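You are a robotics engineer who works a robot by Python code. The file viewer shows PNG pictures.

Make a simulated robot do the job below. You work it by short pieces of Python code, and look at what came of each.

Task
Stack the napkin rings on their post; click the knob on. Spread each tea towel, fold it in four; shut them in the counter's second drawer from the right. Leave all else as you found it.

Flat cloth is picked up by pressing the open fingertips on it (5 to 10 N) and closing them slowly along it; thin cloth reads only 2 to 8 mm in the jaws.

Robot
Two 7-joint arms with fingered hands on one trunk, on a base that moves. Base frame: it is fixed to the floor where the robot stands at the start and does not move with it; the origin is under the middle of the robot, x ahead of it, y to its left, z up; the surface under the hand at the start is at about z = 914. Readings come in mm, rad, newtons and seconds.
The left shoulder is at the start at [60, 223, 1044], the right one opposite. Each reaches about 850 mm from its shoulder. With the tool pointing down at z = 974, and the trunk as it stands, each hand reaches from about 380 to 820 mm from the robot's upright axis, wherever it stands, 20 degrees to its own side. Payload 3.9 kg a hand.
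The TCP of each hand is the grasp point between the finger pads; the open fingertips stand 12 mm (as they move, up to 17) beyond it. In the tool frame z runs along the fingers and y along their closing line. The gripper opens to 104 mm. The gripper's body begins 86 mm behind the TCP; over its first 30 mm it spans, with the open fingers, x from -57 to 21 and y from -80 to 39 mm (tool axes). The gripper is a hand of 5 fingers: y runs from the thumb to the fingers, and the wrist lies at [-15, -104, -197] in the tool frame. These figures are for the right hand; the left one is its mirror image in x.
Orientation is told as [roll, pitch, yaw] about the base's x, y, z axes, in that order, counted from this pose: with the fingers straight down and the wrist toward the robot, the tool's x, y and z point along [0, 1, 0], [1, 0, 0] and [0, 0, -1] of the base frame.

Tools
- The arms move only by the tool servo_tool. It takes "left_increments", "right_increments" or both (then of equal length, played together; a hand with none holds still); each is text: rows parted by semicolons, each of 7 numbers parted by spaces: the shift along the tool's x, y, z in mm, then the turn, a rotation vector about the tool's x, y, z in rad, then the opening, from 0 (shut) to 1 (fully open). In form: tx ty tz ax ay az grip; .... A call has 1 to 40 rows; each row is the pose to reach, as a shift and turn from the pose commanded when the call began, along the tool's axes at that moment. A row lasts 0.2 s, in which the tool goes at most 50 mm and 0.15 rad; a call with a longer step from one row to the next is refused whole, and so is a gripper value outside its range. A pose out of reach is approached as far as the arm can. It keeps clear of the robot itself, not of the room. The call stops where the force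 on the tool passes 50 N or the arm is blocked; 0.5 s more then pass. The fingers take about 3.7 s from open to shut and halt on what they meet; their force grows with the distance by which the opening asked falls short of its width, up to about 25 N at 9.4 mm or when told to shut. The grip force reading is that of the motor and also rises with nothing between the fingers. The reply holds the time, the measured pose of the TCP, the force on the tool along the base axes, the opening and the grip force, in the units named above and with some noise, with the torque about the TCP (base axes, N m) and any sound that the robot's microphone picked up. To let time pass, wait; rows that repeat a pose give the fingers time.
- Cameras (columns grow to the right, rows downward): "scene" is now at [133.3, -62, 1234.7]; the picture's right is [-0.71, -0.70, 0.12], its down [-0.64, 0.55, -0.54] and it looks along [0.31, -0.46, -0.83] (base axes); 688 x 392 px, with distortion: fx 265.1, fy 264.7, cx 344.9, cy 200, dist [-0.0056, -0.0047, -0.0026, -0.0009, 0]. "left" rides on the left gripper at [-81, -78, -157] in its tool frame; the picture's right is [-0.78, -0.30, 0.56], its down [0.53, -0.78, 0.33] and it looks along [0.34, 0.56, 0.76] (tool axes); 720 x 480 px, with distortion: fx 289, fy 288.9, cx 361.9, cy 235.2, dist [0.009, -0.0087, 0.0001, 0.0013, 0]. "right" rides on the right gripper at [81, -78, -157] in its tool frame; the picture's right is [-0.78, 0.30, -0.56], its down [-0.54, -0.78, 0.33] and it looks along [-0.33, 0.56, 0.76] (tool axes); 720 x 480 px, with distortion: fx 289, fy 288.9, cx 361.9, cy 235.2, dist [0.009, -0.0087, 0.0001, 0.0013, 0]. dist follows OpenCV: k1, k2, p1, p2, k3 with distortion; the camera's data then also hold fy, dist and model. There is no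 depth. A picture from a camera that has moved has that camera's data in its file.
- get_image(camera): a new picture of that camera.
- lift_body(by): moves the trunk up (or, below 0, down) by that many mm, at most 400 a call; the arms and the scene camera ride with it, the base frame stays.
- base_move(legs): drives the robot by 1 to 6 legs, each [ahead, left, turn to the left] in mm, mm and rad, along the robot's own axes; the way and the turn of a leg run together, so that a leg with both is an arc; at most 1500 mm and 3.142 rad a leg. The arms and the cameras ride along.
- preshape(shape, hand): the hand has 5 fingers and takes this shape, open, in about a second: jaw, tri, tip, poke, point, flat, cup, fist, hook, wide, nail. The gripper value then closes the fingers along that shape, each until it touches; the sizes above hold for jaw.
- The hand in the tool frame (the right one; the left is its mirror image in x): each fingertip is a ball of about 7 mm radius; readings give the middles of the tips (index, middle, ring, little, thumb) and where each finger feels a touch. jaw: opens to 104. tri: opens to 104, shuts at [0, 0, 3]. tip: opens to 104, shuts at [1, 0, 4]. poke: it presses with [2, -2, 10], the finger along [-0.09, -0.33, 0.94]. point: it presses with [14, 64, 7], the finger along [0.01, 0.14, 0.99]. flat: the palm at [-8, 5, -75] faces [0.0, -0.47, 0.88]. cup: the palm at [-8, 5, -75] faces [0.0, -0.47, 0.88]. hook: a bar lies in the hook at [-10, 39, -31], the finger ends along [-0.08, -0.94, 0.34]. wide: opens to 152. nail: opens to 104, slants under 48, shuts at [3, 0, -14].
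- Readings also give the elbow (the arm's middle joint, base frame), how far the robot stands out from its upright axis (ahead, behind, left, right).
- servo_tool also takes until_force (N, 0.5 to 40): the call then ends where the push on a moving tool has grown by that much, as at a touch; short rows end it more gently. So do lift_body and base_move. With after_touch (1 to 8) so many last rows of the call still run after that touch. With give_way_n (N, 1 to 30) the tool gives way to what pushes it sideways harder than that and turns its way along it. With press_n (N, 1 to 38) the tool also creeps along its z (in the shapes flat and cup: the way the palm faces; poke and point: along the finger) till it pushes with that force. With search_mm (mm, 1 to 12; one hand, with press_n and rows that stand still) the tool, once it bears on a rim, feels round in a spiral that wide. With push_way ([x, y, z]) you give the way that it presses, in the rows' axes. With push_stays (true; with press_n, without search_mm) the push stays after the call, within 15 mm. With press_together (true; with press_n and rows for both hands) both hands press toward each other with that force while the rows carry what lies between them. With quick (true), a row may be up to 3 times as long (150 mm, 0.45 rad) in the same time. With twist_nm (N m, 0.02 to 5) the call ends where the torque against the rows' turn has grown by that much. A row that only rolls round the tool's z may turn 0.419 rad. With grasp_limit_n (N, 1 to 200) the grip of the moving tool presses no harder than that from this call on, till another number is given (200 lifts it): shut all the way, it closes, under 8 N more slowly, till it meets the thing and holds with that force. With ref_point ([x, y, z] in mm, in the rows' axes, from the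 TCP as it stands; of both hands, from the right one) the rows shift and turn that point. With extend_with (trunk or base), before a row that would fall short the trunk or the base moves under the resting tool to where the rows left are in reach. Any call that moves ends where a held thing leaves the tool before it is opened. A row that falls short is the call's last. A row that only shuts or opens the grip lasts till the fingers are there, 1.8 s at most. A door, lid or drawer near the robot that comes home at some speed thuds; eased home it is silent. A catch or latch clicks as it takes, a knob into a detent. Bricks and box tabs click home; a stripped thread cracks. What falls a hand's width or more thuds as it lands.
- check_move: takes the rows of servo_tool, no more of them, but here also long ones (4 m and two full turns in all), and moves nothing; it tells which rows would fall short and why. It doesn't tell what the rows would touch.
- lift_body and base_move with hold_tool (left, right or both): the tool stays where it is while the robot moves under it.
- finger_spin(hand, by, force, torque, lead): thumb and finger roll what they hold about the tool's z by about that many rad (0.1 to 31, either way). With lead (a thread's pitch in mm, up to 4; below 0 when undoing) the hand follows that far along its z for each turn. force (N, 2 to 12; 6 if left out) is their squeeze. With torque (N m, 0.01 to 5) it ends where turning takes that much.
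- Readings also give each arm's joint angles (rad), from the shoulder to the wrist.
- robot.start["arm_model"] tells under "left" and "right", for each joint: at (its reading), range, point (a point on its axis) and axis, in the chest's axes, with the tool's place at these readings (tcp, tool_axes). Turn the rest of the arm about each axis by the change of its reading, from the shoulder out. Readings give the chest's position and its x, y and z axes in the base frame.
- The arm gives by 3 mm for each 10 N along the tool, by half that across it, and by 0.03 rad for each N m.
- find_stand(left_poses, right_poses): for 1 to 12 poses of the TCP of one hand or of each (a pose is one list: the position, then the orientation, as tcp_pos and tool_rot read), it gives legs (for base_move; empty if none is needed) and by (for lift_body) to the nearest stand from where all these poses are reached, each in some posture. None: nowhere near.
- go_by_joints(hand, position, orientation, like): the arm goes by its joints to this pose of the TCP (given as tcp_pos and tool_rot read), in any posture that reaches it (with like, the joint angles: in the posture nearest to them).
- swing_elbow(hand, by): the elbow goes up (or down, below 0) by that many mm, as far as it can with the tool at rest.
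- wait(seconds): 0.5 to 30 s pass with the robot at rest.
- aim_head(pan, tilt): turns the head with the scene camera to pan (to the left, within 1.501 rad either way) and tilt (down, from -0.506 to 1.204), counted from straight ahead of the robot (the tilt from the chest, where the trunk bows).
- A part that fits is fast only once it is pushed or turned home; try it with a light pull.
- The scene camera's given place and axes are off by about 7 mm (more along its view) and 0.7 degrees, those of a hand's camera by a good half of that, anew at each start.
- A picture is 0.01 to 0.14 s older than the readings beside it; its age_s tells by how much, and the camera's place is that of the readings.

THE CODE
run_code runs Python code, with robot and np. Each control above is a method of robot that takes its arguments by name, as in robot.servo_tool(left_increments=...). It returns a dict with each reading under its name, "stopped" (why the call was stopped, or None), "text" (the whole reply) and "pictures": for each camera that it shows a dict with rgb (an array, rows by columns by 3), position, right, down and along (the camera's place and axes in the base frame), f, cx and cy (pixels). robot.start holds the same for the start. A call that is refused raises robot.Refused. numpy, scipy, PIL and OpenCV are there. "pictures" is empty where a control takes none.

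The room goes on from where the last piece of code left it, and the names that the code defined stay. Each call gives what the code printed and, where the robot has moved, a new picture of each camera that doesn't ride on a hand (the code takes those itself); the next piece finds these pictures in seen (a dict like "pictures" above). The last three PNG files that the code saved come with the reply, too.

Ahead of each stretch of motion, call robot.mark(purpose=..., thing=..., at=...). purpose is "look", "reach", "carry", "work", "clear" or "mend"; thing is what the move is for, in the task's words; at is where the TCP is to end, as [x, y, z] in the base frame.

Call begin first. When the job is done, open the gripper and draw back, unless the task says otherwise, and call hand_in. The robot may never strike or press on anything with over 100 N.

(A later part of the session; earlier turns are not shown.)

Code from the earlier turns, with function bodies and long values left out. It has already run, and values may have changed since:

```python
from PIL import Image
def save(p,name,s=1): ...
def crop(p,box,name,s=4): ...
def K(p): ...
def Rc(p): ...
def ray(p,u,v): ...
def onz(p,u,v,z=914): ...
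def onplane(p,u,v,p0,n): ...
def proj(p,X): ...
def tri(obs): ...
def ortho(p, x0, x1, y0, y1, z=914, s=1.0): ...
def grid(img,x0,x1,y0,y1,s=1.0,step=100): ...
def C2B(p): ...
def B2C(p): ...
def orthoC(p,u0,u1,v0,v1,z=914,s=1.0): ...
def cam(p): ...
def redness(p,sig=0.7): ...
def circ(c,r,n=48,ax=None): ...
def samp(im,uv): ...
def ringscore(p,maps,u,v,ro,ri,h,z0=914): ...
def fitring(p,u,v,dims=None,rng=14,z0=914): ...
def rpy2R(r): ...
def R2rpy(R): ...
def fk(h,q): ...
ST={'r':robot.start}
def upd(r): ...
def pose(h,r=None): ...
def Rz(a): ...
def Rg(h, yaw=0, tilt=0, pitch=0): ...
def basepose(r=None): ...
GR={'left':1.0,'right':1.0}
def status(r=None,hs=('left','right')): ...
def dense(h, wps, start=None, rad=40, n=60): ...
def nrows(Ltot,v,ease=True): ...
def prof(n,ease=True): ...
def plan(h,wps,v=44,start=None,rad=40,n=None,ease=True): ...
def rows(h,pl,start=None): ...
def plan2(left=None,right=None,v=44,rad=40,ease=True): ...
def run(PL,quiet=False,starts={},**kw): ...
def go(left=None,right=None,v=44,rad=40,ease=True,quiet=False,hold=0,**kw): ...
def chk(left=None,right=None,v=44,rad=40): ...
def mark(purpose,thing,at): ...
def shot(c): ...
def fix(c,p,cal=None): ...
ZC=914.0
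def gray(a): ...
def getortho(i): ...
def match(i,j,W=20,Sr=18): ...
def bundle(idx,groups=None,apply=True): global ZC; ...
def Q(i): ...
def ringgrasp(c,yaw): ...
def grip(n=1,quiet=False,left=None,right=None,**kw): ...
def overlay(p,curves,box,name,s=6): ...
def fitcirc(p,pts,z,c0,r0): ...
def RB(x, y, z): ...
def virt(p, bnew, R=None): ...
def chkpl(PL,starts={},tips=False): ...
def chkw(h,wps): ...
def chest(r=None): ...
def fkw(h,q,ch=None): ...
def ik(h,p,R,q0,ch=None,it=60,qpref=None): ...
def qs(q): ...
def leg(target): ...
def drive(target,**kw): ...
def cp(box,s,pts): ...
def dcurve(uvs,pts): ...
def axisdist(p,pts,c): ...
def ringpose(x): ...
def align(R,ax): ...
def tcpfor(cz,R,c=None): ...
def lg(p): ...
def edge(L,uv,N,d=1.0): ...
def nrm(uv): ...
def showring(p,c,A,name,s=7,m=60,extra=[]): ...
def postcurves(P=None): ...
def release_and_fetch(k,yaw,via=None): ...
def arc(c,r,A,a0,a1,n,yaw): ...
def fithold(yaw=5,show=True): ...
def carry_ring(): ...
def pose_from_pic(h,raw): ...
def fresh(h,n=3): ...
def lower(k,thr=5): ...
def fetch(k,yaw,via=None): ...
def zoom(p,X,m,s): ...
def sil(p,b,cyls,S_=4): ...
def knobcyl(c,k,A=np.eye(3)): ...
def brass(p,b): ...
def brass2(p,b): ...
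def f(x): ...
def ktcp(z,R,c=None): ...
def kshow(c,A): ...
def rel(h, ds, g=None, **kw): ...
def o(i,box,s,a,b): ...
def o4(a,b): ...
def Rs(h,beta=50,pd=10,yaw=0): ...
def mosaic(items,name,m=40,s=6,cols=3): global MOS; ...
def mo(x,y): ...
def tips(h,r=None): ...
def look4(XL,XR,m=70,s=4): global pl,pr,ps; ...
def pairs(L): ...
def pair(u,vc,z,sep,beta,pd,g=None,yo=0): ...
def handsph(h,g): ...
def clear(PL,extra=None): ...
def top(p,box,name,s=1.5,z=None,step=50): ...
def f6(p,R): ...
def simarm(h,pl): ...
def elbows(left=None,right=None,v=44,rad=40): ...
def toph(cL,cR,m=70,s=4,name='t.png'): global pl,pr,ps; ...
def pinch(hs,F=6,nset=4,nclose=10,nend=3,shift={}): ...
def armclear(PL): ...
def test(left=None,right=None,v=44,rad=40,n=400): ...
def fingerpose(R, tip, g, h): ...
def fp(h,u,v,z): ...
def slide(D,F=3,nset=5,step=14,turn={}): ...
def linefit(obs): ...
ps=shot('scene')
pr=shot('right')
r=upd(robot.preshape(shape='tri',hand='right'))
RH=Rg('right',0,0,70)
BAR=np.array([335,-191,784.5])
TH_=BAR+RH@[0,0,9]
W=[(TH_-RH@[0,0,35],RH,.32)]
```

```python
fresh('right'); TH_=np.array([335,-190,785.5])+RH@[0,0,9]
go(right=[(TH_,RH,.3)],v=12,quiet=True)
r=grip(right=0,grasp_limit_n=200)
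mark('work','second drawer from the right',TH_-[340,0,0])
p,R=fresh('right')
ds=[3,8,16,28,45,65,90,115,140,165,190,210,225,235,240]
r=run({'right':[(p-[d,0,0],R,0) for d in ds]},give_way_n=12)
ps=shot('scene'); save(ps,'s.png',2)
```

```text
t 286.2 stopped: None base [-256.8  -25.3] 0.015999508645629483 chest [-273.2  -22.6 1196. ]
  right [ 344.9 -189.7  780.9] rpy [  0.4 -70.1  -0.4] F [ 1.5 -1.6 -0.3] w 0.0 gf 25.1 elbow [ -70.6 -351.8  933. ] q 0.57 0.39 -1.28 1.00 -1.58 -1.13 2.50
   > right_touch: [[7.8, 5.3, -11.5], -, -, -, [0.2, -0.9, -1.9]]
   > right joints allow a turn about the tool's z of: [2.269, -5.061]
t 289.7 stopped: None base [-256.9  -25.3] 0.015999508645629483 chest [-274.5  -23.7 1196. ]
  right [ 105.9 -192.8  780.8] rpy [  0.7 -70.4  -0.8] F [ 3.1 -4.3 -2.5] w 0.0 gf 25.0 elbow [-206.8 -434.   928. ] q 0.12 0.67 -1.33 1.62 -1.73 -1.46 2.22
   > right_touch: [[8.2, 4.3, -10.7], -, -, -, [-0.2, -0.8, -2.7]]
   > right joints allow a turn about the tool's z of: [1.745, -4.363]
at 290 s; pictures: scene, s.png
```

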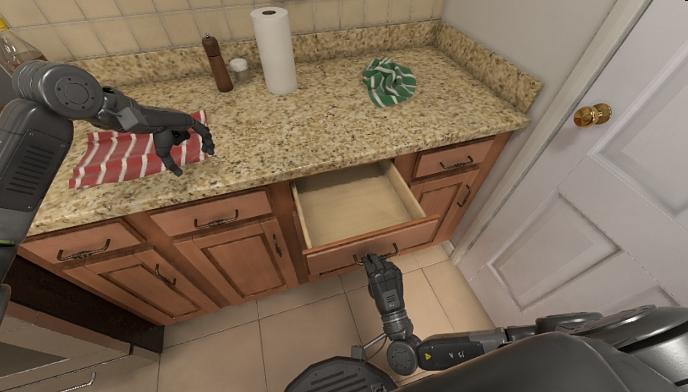

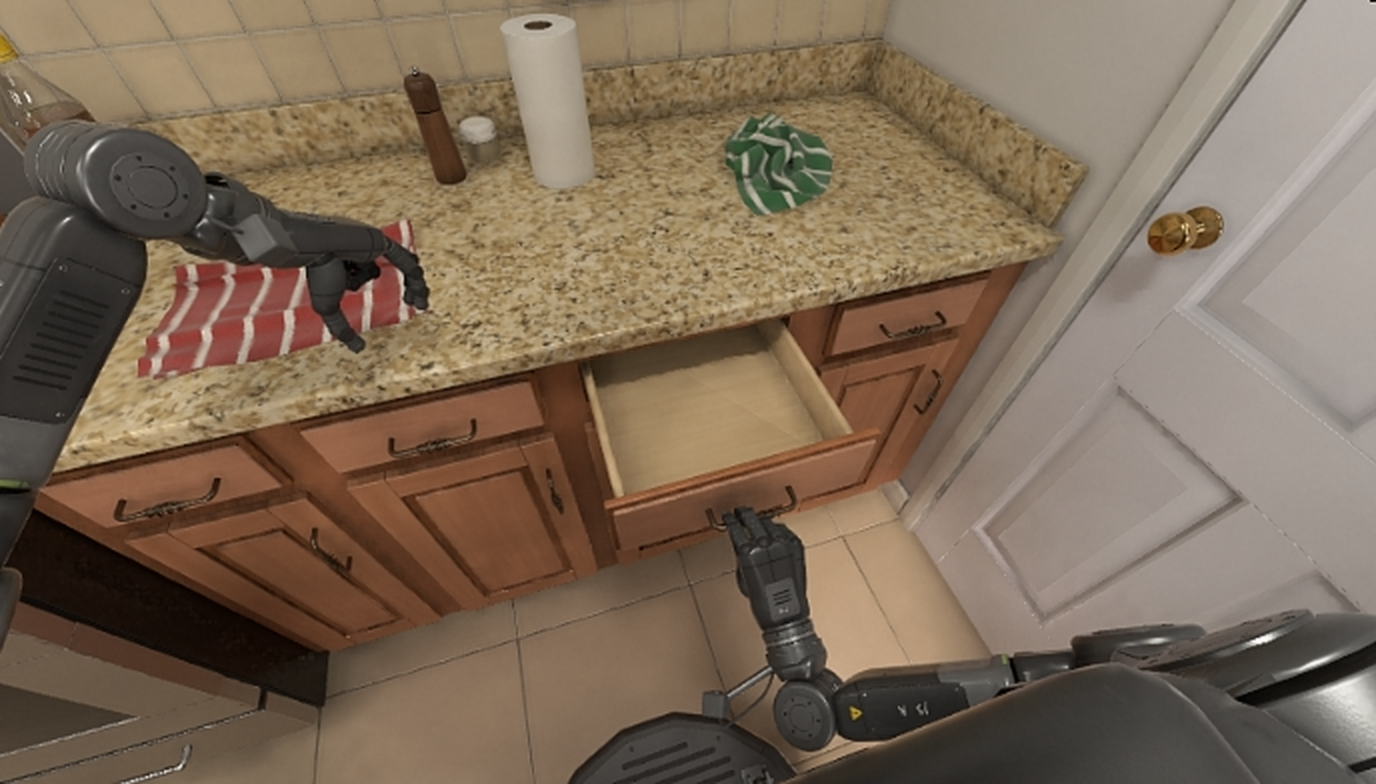

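```python
p,R=fresh('right')
PL={'right':[(p+[-10*k,.25*k,0],R,0) for k in range(1,11)]}; t=chkpl(PL); print(t)
if 'short' not in t: run(PL,until_force=12)
ps=shot('scene'); save(ps,'s.png',2)
```

```text
every row is in reach
t 294.1 stopped: None base [-256.9  -25.3] 0.015999508645629483 chest [-275.2  -24.4 1196. ]
  right [   6.6 -192.6  780.9] rpy [  0.7 -70.4  -0.9] F [ 3.3 -8.3 -3.3] w 0.0 gf 24.7 elbow [-254.2 -442.9  934. ] q -0.06 0.70 -1.39 1.69 -1.87 -1.61 2.18
   > right_touch: [[8.4, 4.6, -10.8], -, -, -, [-1.5, -1.0, -2.0]]
   > right joints allow a turn about the tool's z of: [1.222, -3.665]
at 294 s; pictures: scene, s.png
```

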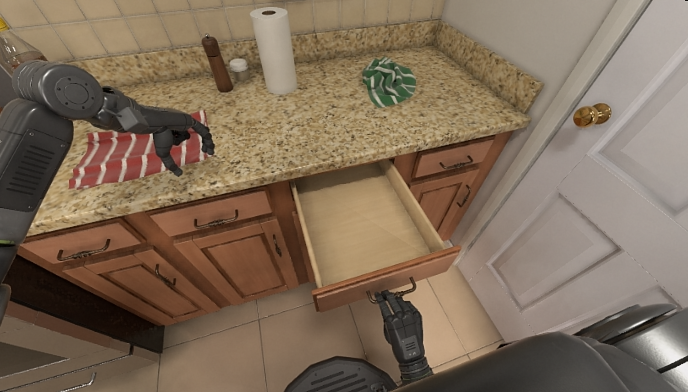

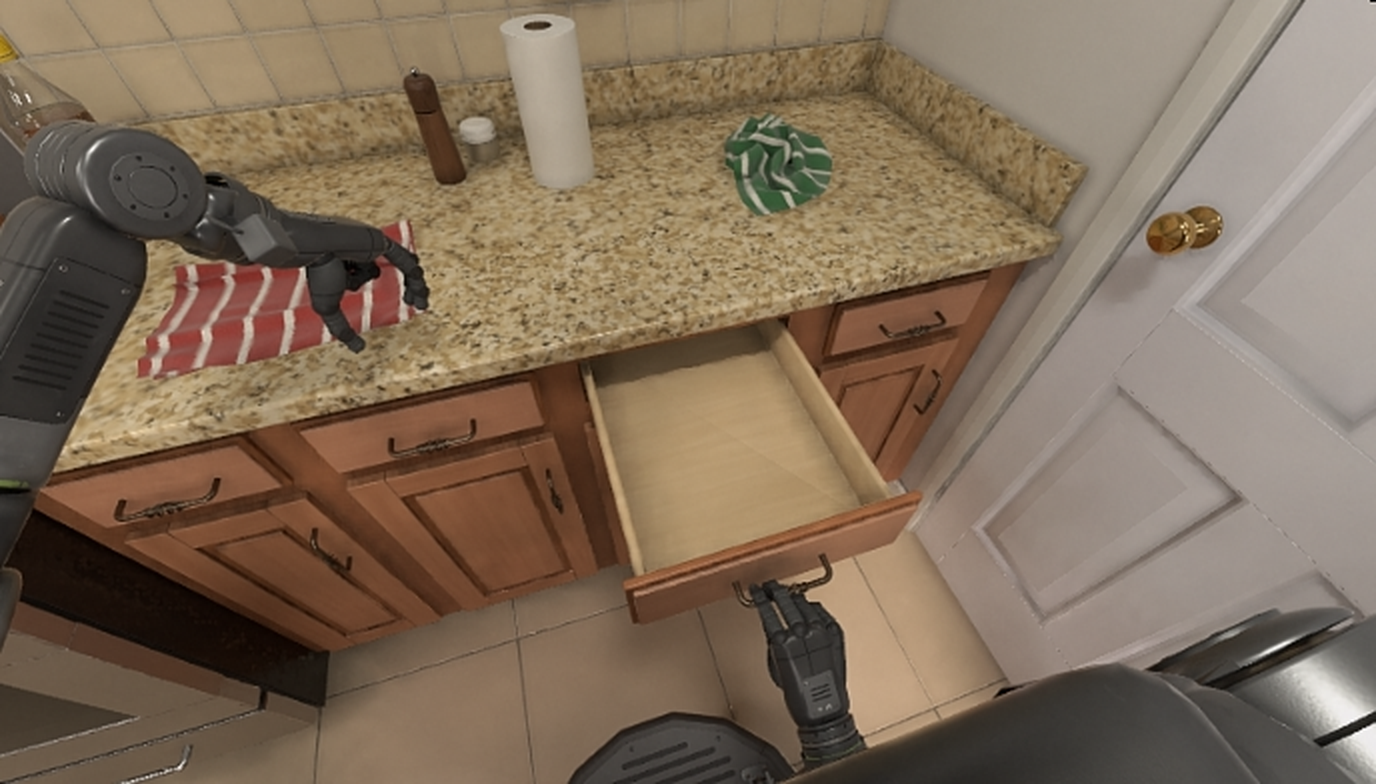

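```python
DR1=ps
mark('clear','second drawer from the right',(150,-120,1030))
grip(right=.3,quiet=True); p,R=fresh('right')
RnR,RnL=Rg('right',92,0,1.0),Rg('left',-88,0,1.0)
Wr=[(p-R@[0,0,38],R,.3),((-25,-205,900),Rg('right',0,0,45),.4),(RB(392,0,1030),Rg('right',70,0,5),.7)]
Wl=[(RB(560,140,1030),RnL,.7)]
if test(Wl,Wr):
    for x in simarm('right',plan2(Wl,Wr)['right'])[::3]: print('  ',x[:3].round(),qs(x[3:]))
```

```text
17 rows: right hand would fall short: row 6, 7, 8, 9, 10, 11, 12, 13, 14, 15, 16, 17 (row 6: joint 4 at its end (1 is at the shoulder); short by 22.0 mm and 0.105 rad; another posture of the arm reaches the last pose; with extend_with the robot looks for a place from which the rows are in reach) {} {}
at 297 s; pictures: scene
```

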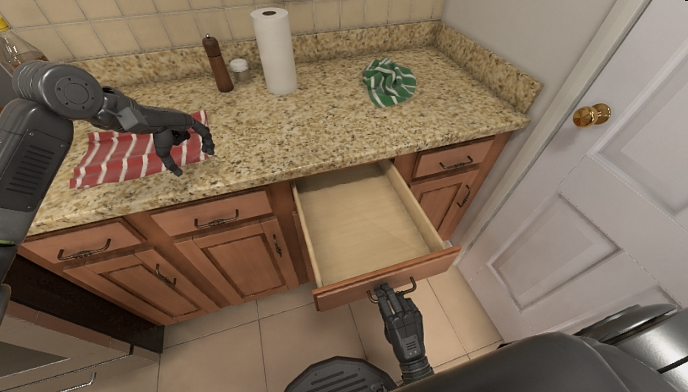

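```python
Wr=[(p-R@[0,0,38],R,.3),((-22,-200,872),Rg('right',0,0,66),.35),((120,-180,895),Rg('right',5,0,42),.45),((170,-100,970),Rg('right',45,0,12),.6),(RB(400,0,1020),RnR,.7)]
if test(Wl,Wr):
    PL=plan2(Wl,Wr)
    for x in simarm('right',PL['right'])[::3]: print('  ',x[:3].round(),qs(x[3:]))
    S_=np.vstack([np.c_[handsph('right',g)[:,:3]@R_.T+p_,handsph('right',g)[:,3]] for p_,R_,g in PL['right'][2:]])
    d=np.hypot(np.maximum(0,np.maximum(27-S_[:,0],S_[:,0]-350)),np.maximum(0,S_[:,2]-843))-S_[:,3]; print('drawer clearance',d.min())
    if d.min()>8:
        go(left=Wl,right=Wr)
```

```text
21 rows: every row is in reach {} {}
   [-265. -448.  940.] -0.09 0.73 -1.41 1.72 -1.90 -1.64 2.17
   [-255. -496.  987.] -0.08 0.94 -1.36 2.22 -1.68 -1.45 1.88
   [-184. -502. 1001.] 0.26 0.96 -1.15 2.40 -0.78 -1.16 1.48
   [-120. -511. 1046.] 0.64 1.00 -1.14 2.43 -0.01 -1.00 1.10
   [ -51. -495. 1097.] 1.07 0.93 -1.22 2.25 0.78 -0.94 0.64
   [  -9. -468. 1127.] 1.28 0.81 -1.28 2.08 1.28 -0.95 0.16
   [  31. -425. 1144.] 1.38 0.64 -1.28 1.91 1.63 -1.10 -0.27
drawer clearance 8.692304218363802
t 302.3 stopped: None base [-256.9  -25.3] 0.015999508645629483 chest [-273.7  -22.5 1195.7]
  left [ 304.6  115.1 1029.3] rpy [ -0.2  -0.9 -87.9] F [0.3 0.3 0. ] w 73.8 gf 0.0 elbow [  54.9  327.3 1110. ] q 1.26 0.44 -0.75 1.15 1.55 -1.65 -0.94
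  right [ 143.   -21.2 1020.3] rpy [ 0.1 -1.  91.9] F [ 0.  -0.4  0.4] w 71.6 gf 0.0 elbow [  48.4 -400.9 1143. ] q 1.40 0.55 -1.25 1.84 1.69 -1.20 -0.37
   > left joints allow a turn about the tool's z of: [0.698, -3.84]
   > right joints allow a turn about the tool's z of: [3.142, -2.793]
at 302 s; pictures: scene
```

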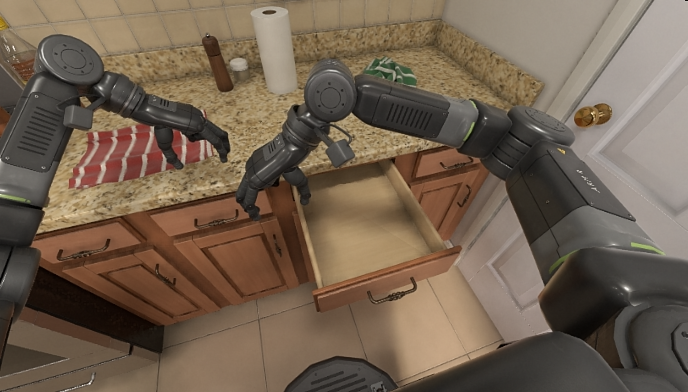

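```python
mark('reach','red tea towel',(452,304,929))
def drive2(pts,**kw):
    b,a=basepose(); L=[]
    for t in pts:
        th=np.radians(t[2]-a); d=(Rz(-a)@[t[0]-b[0],t[1]-b[1],0])[:2]
        V=np.eye(2) if abs(th)<1e-4 else np.array([[np.sin(th),-(1-np.cos(th))],[1-np.cos(th),np.sin(th)]])/th
        L.append([*[float(x) for x in np.linalg.solve(V,d)],float(th)]); b,a=t[:2],t[2]
    r=upd(robot.base_move(legs=L,**kw)); status(); return r
drive2([(-160,160,0),(58,240,0)])
upd(robot.aim_head(pan=0.0,tilt=0.85))
fresh('left');fresh('right')
ps=shot('scene'); top(ps,(320,720,80,540),'t.png',s=2.0)
Wl=[((644,314,975),RnL,.7),((644,314,933),)]; Wr=[((454,304,975),RnR,.7),((454,304,933),)]
test(Wl,Wr,v=30,rad=25)
```

```text
t 306.1 stopped: None base [ 65.3 238.8] 0.24518262669795898 chest [  44.   238.2 1195.7]
  left [ 621.2  379.1 1029.7] rpy [ -0.2  -0.9 -87.6] F [-0.1 -0.1  0.1] w 74.4 gf 0.1 elbow [ 370.   590.1 1110. ] q 1.26 0.44 -0.75 1.15 1.55 -1.65 -0.94
  right [ 459.7  242.1 1020.5] rpy [ 0.1 -1.  92.3] F [-0.2 -0.3  0.6] w 71.6 gf 0.1 elbow [ 368.8 -138.5 1143. ] q 1.40 0.55 -1.25 1.85 1.69 -1.20 -0.36
6 rows: every row is in reach {'l:counter': 8, 'r:counter': 8} {}
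at 307 s; pictures: scene, t.png
```

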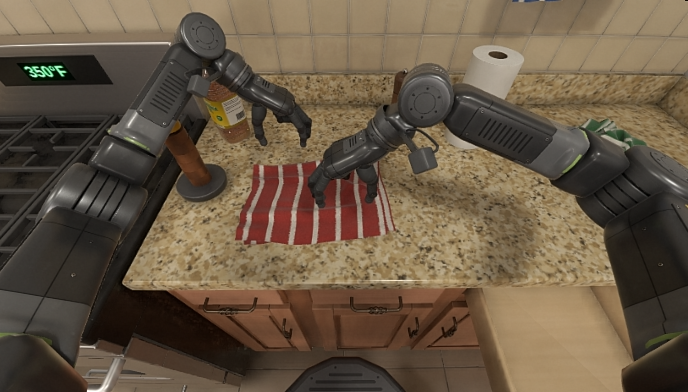

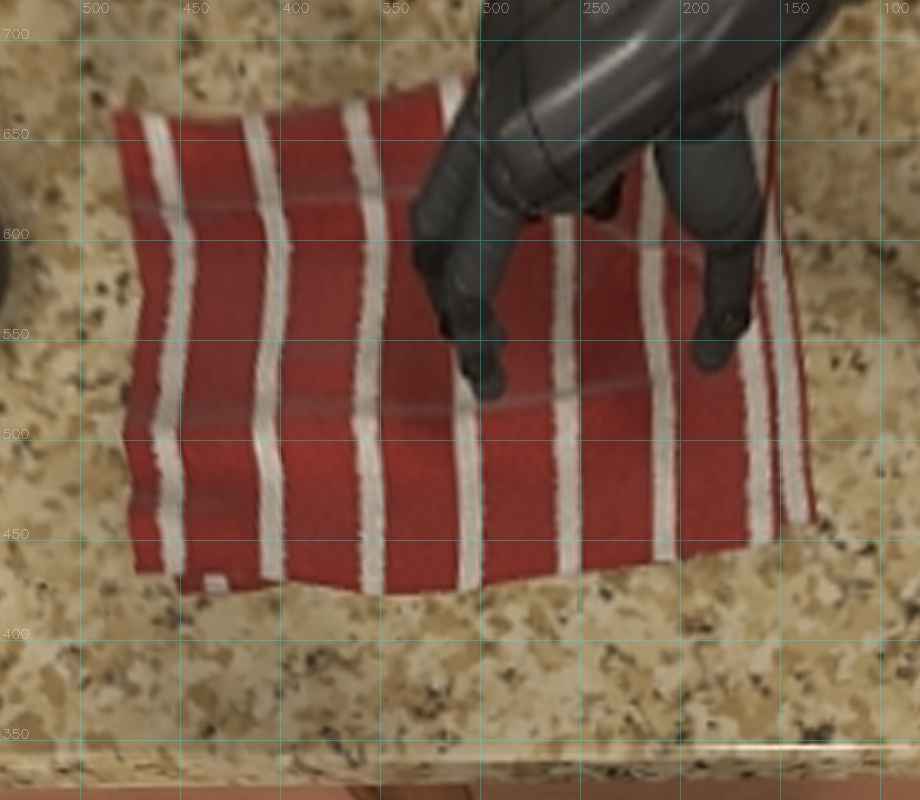

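```python
go(left=Wl,right=Wr,v=30,rad=25,quiet=True)
def pinchstage(hs,g1,F=7,nset=0,n=6,nend=0):
    a={}
    for h in hs:
        gs=[GR[h]]*nset+list(np.linspace(GR[h],g1,n+1)[1:])+[g1]*nend
        a[h+'_increments']='; '.join('0 0 0 0 0 0 %.3f'%g for g in gs); GR[h]=g1
    r=upd(robot.servo_tool(**a,press_n=F,grasp_limit_n=200))
    for h in hs: print(h,pose(h)[0],'F',r[h+'_wrist_force'][2],'w',r[h+'_gripper_width'],'gf',r[h+'_gripper_force'],np.array(r[h+'_fingertips'])[[0,1,4]].tolist())
    return r
ims=[]
for g1,ns,n_,ne in[(.4,4,7,0),(.15,0,6,0),(0,0,4,2)]:
    pinchstage(('left','right'),g1,nset=ns,n=n_,nend=ne)
    ps=shot('scene'); ims.append(np.array(Image.fromarray(ps['rgb']).crop((220,130,420,260)).resize((700,455),Image.BICUBIC)))
pl=shot('left'); pr=shot('right')
Image.fromarray(np.vstack([np.hstack(ims[:2]),np.hstack([ims[2],ims[2]*0])])).save('m.png'); Image.fromarray(np.hstack([pl['rgb'],pr['rgb']])).save('h.png')
```

```text
left [644.6 312.5 925.8] F 5.2 w 30.6 gf 3.2 [[-8.3, 21.3, 3.1], [8.9, 20.9, 1.6], [-1.3, -12.4, -0.2]]
right [454.4 304.5 925.9] F 4.1 w 29.2 gf 3.1 [[7.4, 19.1, 2.8], [-8.9, 20.1, 2.6], [0.6, -12.7, -0.3]]
left [644.9 312.8 926.2] F 8.7 w 13.8 gf 0.8 [[-7.7, 14.1, 3.0], [9.5, 11.8, 2.9], [0.2, -9.3, 2.1]]
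right [454.2 304.2 926.5] F 8.6 w 14.0 gf 1.3 [[8.4, 12.1, 2.9], [-8.1, 15.1, 2.9], [-0.4, -8.4, 2.0]]
left [644.8 312.8 926.1] F 7.8 w 7.0 gf 25.3 [[-9.1, 10.3, 3.4], [6.9, 8.8, 3.1], [-2.3, -4.3, 0.9]]
right [453.6 303.9 926.5] F 7.5 w 7.0 gf 25.3 [[6.0, 10.0, 3.7], [-10.1, 11.4, 3.1], [0.1, -4.6, 0.9]]
at 319 s; pictures: scene, m.png, h.png
```

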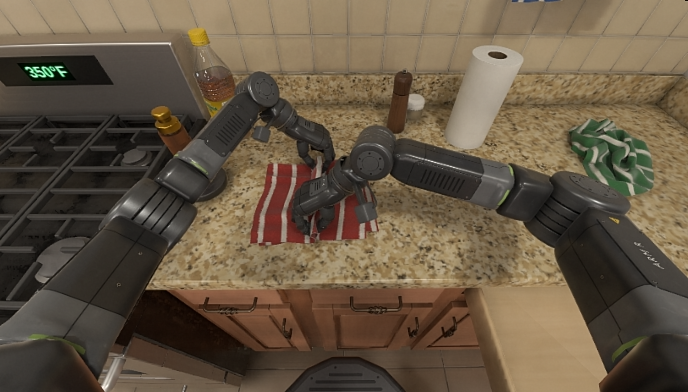

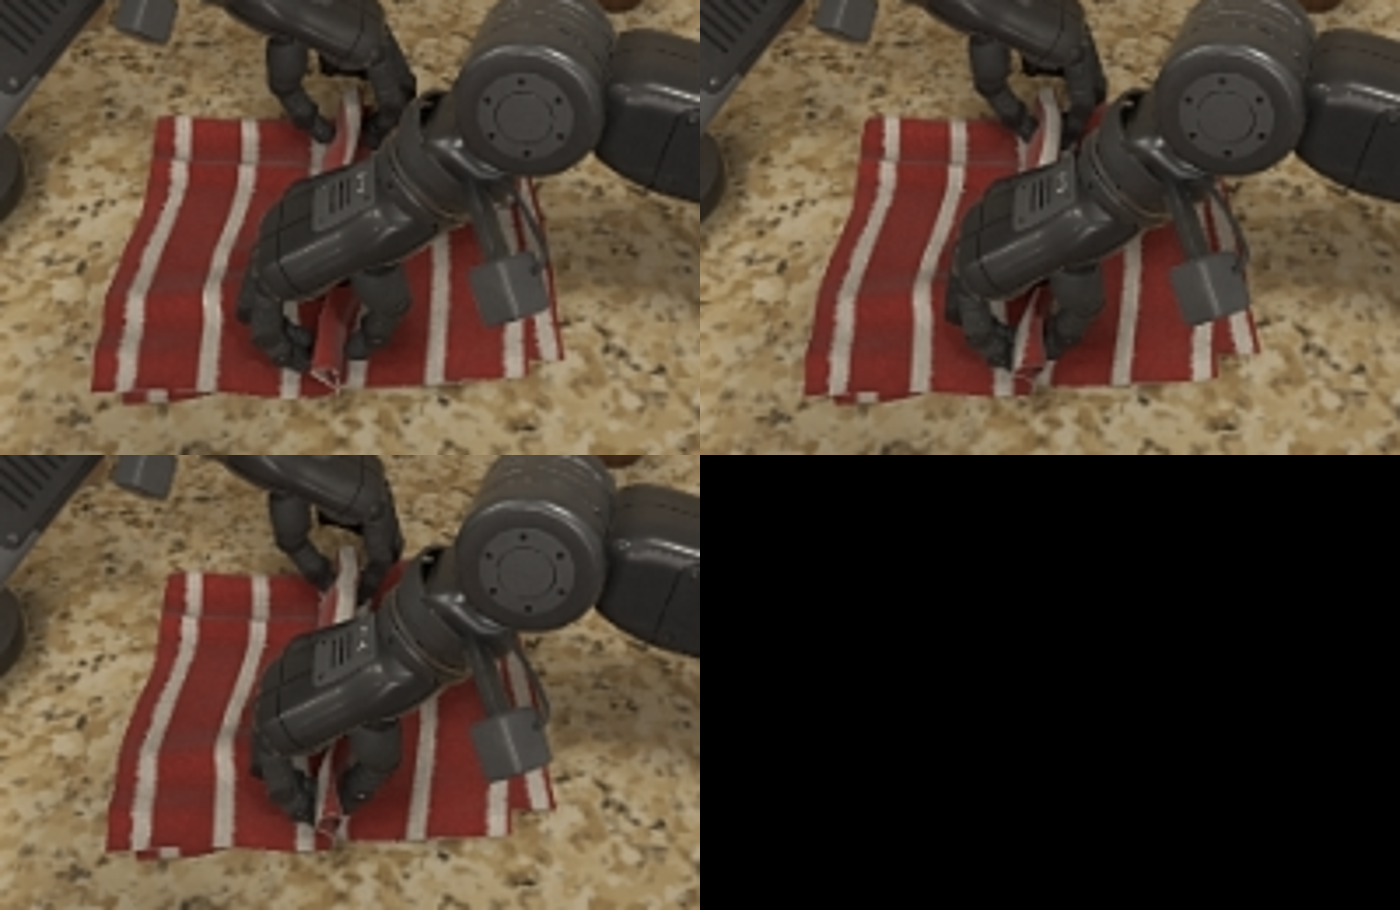

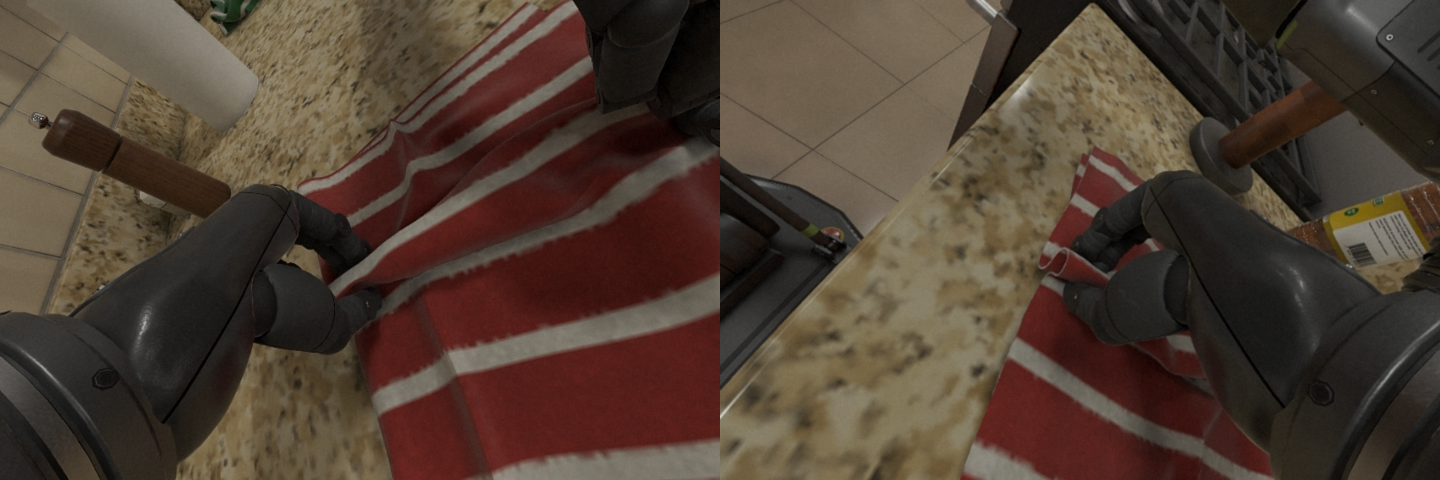

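```python
import inspect
status()
```

```text
t 318.7 stopped: None base [ 65.3 238.8] 0.24518262669795898 chest [  43.   237.9 1195.7]
  left [644.8 312.8 926.1] rpy [  0.2  -1.1 -87.6] F [0.7 0.6 7.8] w 7.0 gf 25.3 elbow [ 376.2  534.5 1073. ] q 1.16 0.26 -0.81 0.95 1.43 -1.45 -1.07
  right [453.6 303.9 926.5] rpy [ 0.1 -1.3 92.3] F [-0.5 -0.5  7.5] w 7.0 gf 25.3 elbow [ 376.4  -90.4 1092. ] q 1.24 0.39 -1.36 1.75 1.48 -1.05 -0.34
   > left joints allow a turn about the tool's z of: [0.349, -2.618]
   > right joints allow a turn about the tool's z of: [2.967, -2.793]
at 319 s; pictures: none, as the robot has not moved
```

```python
ps=shot('scene'); save(ps,'a.png',2)
save(DR1,'b.png',2) if isinstance(DR1,dict) else print(type(DR1))
for h in('left','right'): fresh(h)
pL,RL=pose('left'); pR,RR=pose('right')
print(pL,pR)
test([(pL+[0,0,60],RL,0),(pL+[0,0,160],RL,0)],[(pR+[0,0,60],RR,0),(pR+[0,0,160],RR,0)])
```

```text
[644.3 313.1 926.1] [453.  304.5 926.6]
6 rows: every row is in reach {'l:counter': 1, 'r:counter': 2} {}
at 319 s; pictures: scene, a.png, b.png
```

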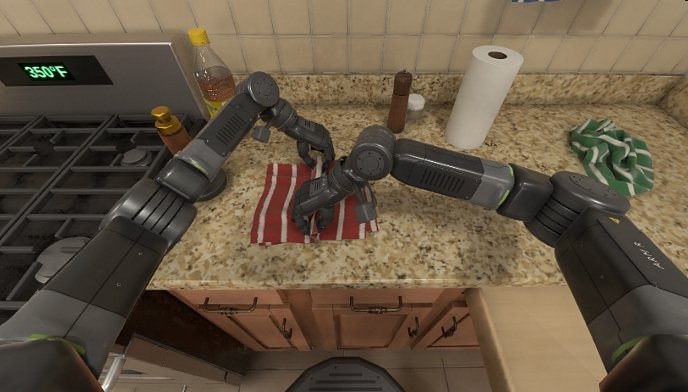

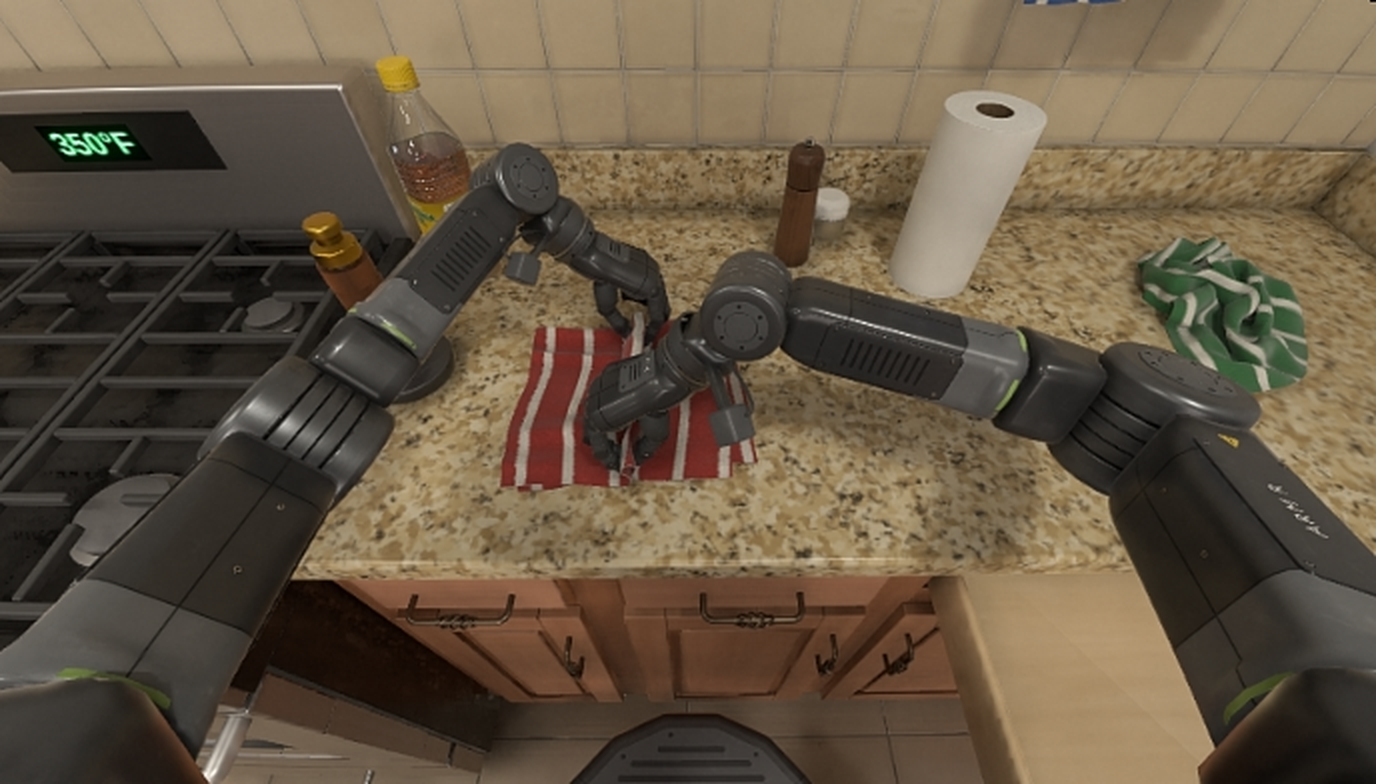

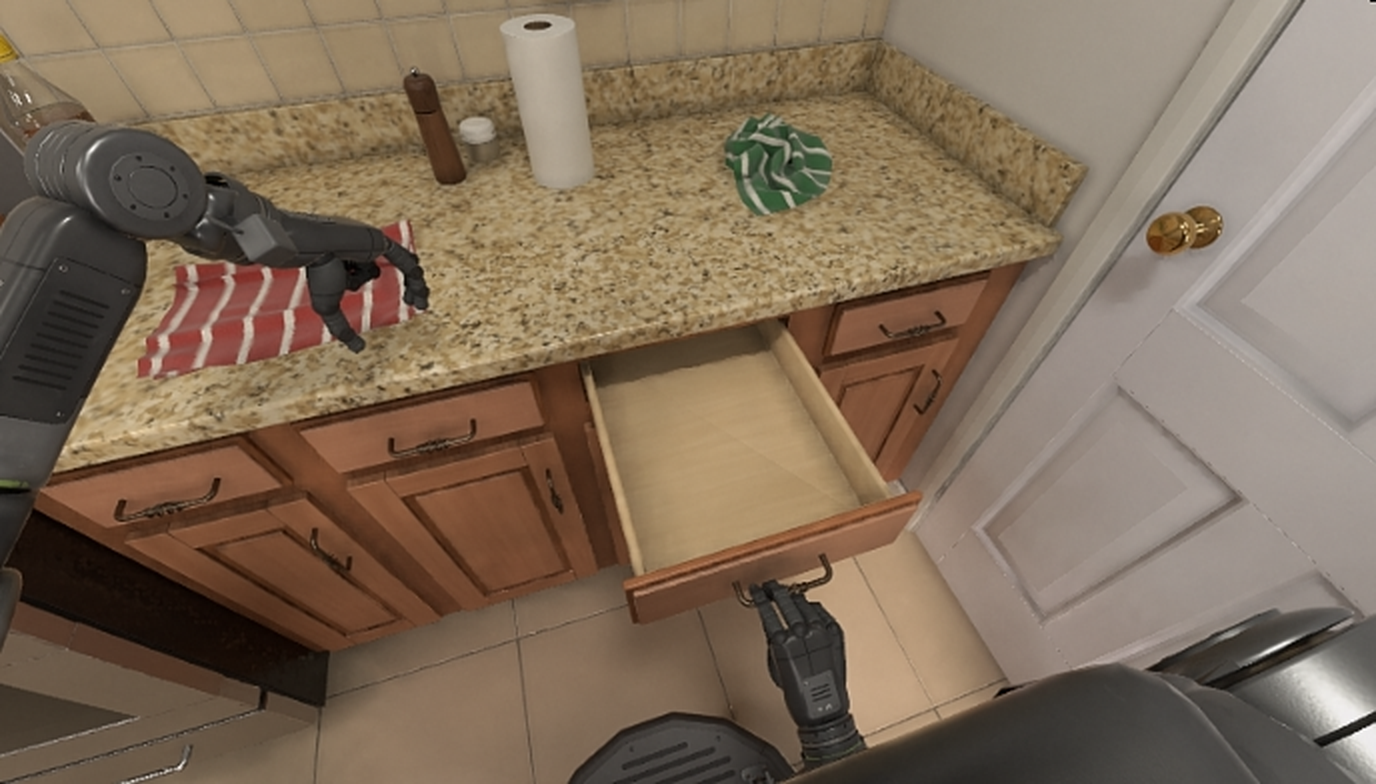

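```python
mark('work','red tea towel',(pL+pR)/2+[0,0,155])
r=go([(pL+[0,0,155],RL,0)],[(pR+[0,0,155],RR,0)],v=22)
ps=shot('scene'); pl=shot('left'); pr=shot('right')
crop(ps,(200,40,480,280),'a.png',4); save(pl,'b.png'); save(pr,'c.png')
```

```text
t 320.9 stopped: None base [ 65.3 238.8] 0.24518262669795898 chest [  44.4  238.4 1196. ]
  left [ 644.1  313.3 1076.8] rpy [  0.1  -0.9 -88.1] F [-0.3  0.  -0.4] w 6.8 gf 25.0 elbow [ 399.   527.8 1149. ] q 1.40 0.24 -0.75 0.95 1.48 -1.67 -0.92
  right [ 453.8  304.8 1078. ] rpy [ 0.1 -1.  92.3] F [ 0.3 -0.2  0.5] w 7.0 gf 25.2 elbow [ 396.8  -78.1 1173. ] q 1.50 0.35 -1.20 1.75 1.69 -1.27 -0.23
   > left joints allow a turn about the tool's z of: [0.349, -3.316]
   > right joints allow a turn about the tool's z of: [3.316, -2.618]
at 321 s; pictures: scene, a.png, b.png, c.png
```

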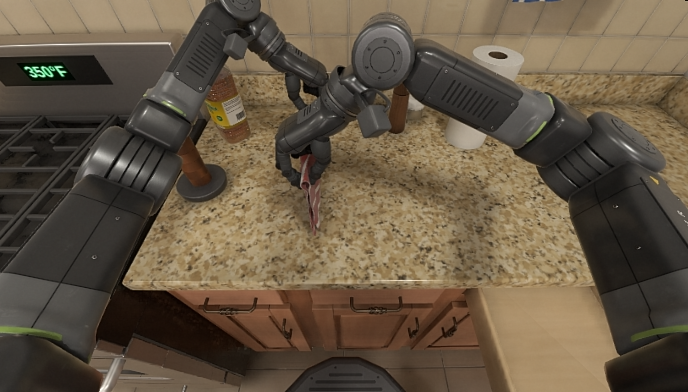

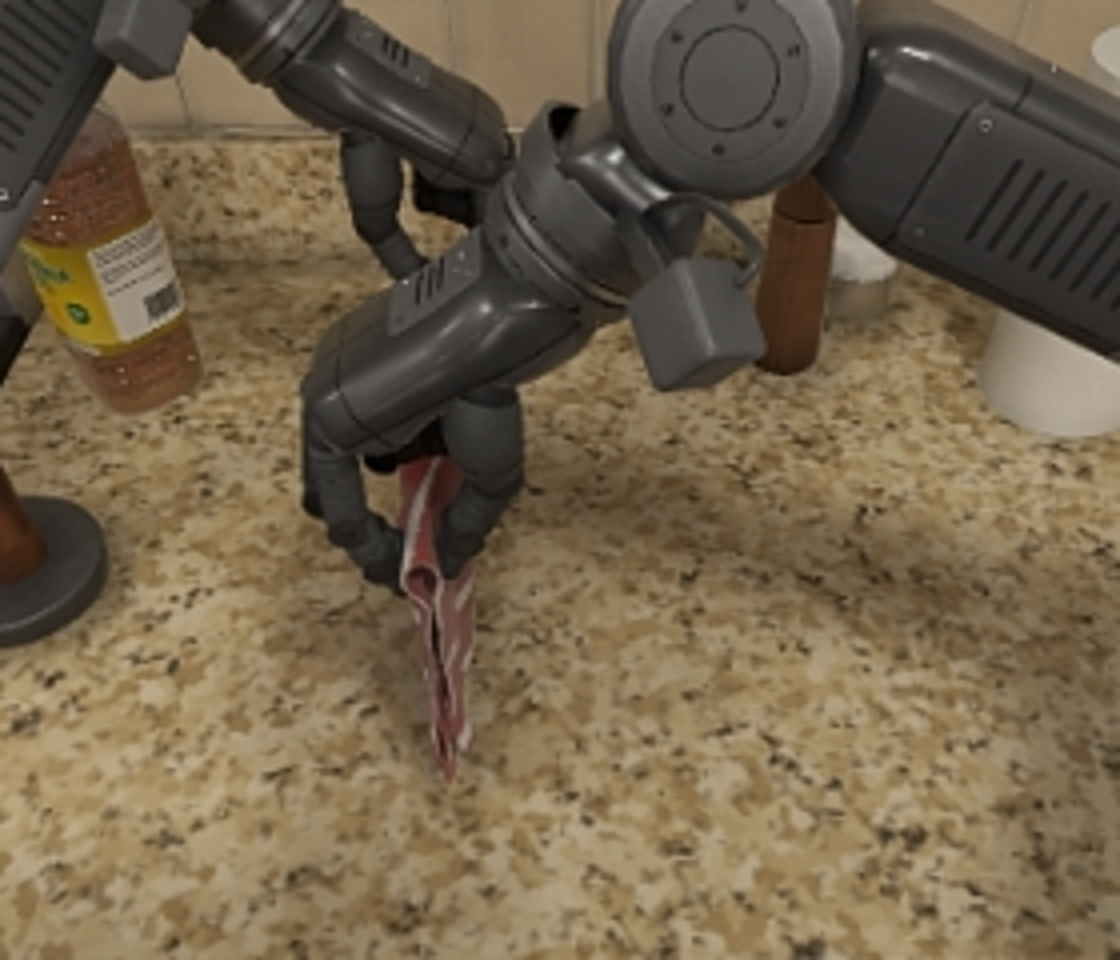

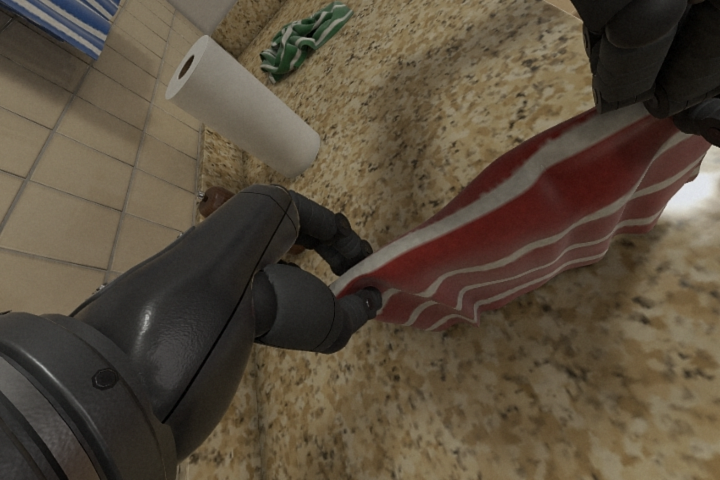

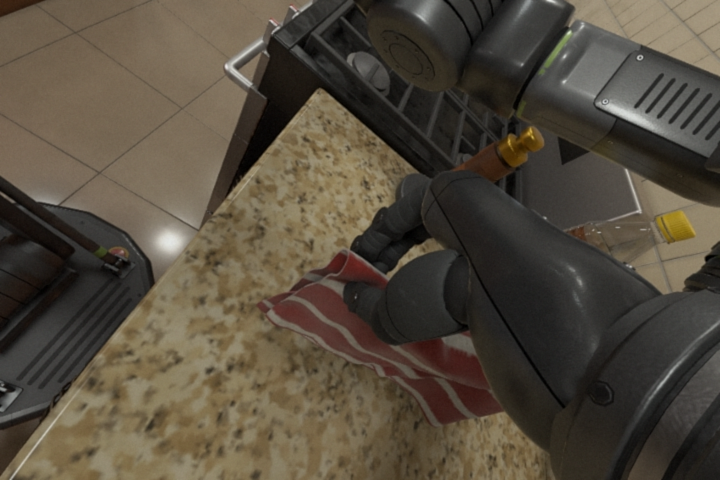

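```python
for h in('left','right'): fresh(h)
pL,RL=pose('left'); pR,RR=pose('right')
print(pL,pR,ST['r'].keys())
S=(-257,-222,0)
def vw(p,R,dz,g=0):
    q,M=virt(np.array(p,float)+[0,0,dz],S,R); return (q,M,g)
for dz in(0,100,200):
    WL=[vw((276,-330,900),RL,dz),vw((276,-260,830),RL,dz),vw((276,-195,768),RL,dz)]
    WR=[vw((85,-330,900),RR,dz),vw((85,-260,830),RR,dz),vw((85,-195,768),RR,dz)]
    PL=plan2(WL,WR); print(dz,chkpl(PL)[:700])
```

```text
[ 643.9  313.8 1077. ] [ 453.5  305.2 1077.6] dict_keys(['stopped', 'text', 'time', 'left_tcp_pos', 'left_tool_rot', 'left_wrist_force', 'left_wrist_torque', 'left_gripper_width', 'left_gripper_force', 'left_shape', 'left_fingertips', 'left_joint angles', 'left_elbow', 'right_tcp_pos', 'right_tool_rot', 'right_wrist_force', 'right_wrist_torque', 'right_gripper_width', 'right_gripper_force', 'right_shape', 'right_fingertips', 'right_joint angles', 'right_elbow', "left joints allow a turn about the tool's z of", "right joints allow a turn about the tool's z of", 'trunk travel left (down, up)', 'robot x, y, heading', 'stands out', 'chest position', 'chest axes', 'head pan, tilt', 'pictures'])
0 every row is in reach
100 every row is in reach
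200 every row is in reach
at 323 s; pictures: scene
```

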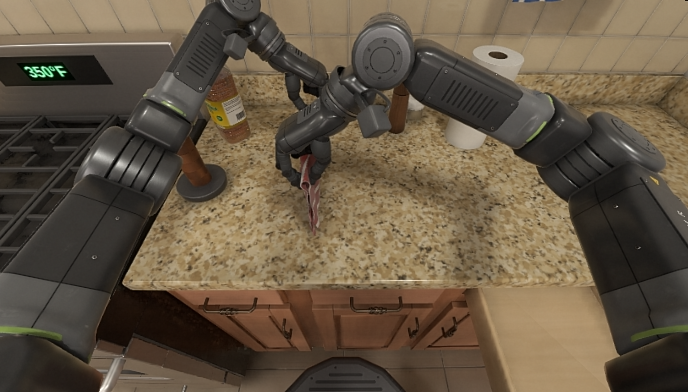

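```python
mark('carry','red tea towel',(226,-100,1077))
r=drive2([(-160,160,0),(-258,60,0),(-260,-175,0)])
print(r['stands out'])
ps=shot('scene'); pl=shot('left'); pr=shot('right'); DR2=ps; DRl=pl; DRr=pr
save(ps,'a.png',2); save(pl,'b.png',1); save(pr,'c.png',1)
```

```text
t 328.0 stopped: None base [-259.2 -174.6] -0.6142540659982766 chest [-278.7 -171.3 1196. ]
  left [ 321.9 -103.6 1077.2] rpy [  0.1  -0.8 -88.8] F [ 0.2 -0.1 -0.3] w 6.8 gf 25.1 elbow [  78.4  115.2 1149. ] q 1.41 0.24 -0.75 0.95 1.48 -1.67 -0.92
  right [ 131.3 -109.7 1077.8] rpy [ 0.1 -1.1 91.6] F [ 0.  -0.1  0.2] w 7.0 gf 24.9 elbow [  70.1 -491.4 1172. ] q 1.50 0.35 -1.20 1.75 1.69 -1.27 -0.23
[640.0, 360.0, 360.0, 390.0]
at 329 s; pictures: scene, a.png, b.png, c.png
```

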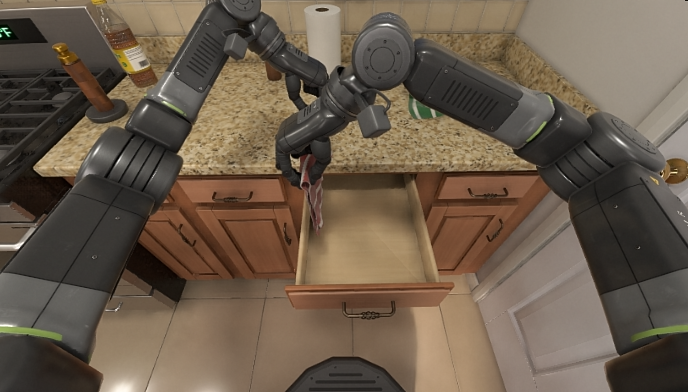

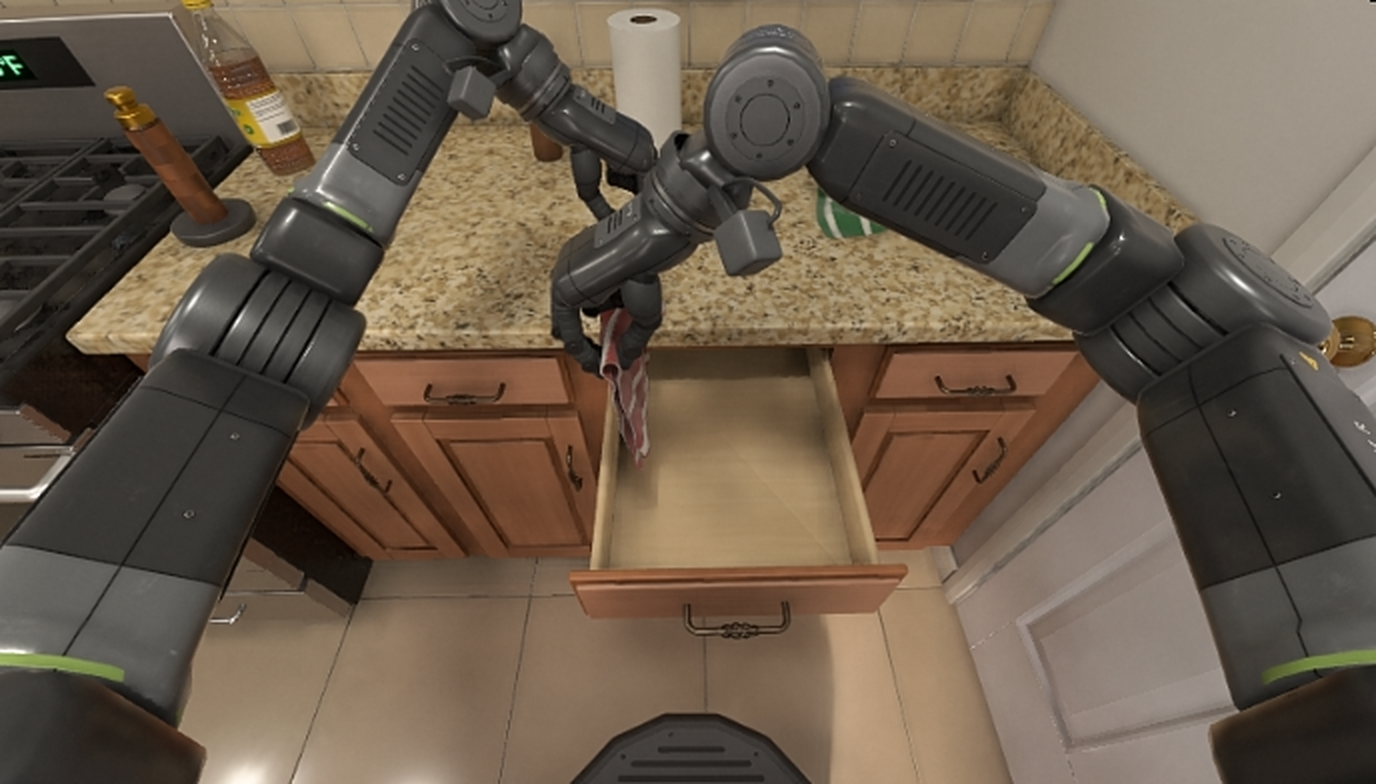

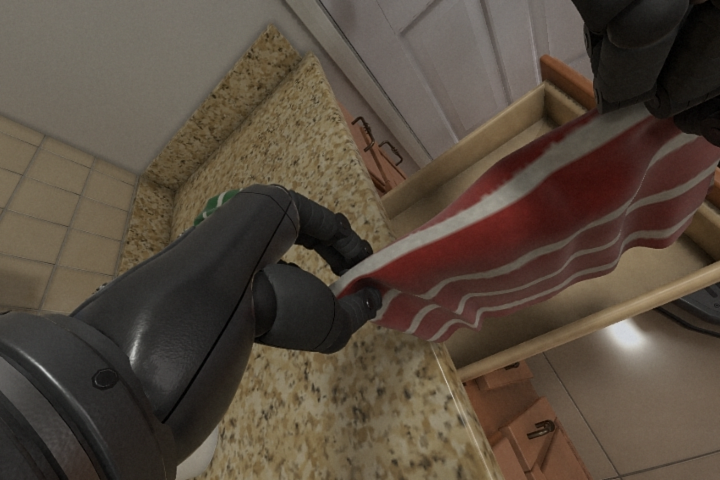

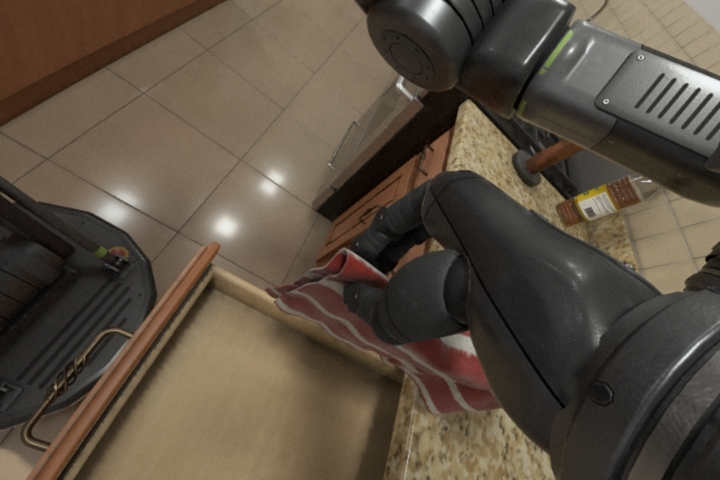

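```python
crop(DR2,(280,160,460,320),'a.png',6); crop(DRl,(360,40,640,260),'b.png',4); crop(DRr,(160,220,420,420),'c.png',4)
```

```text
at 329 s; pictures: a.png, b.png, c.png
```

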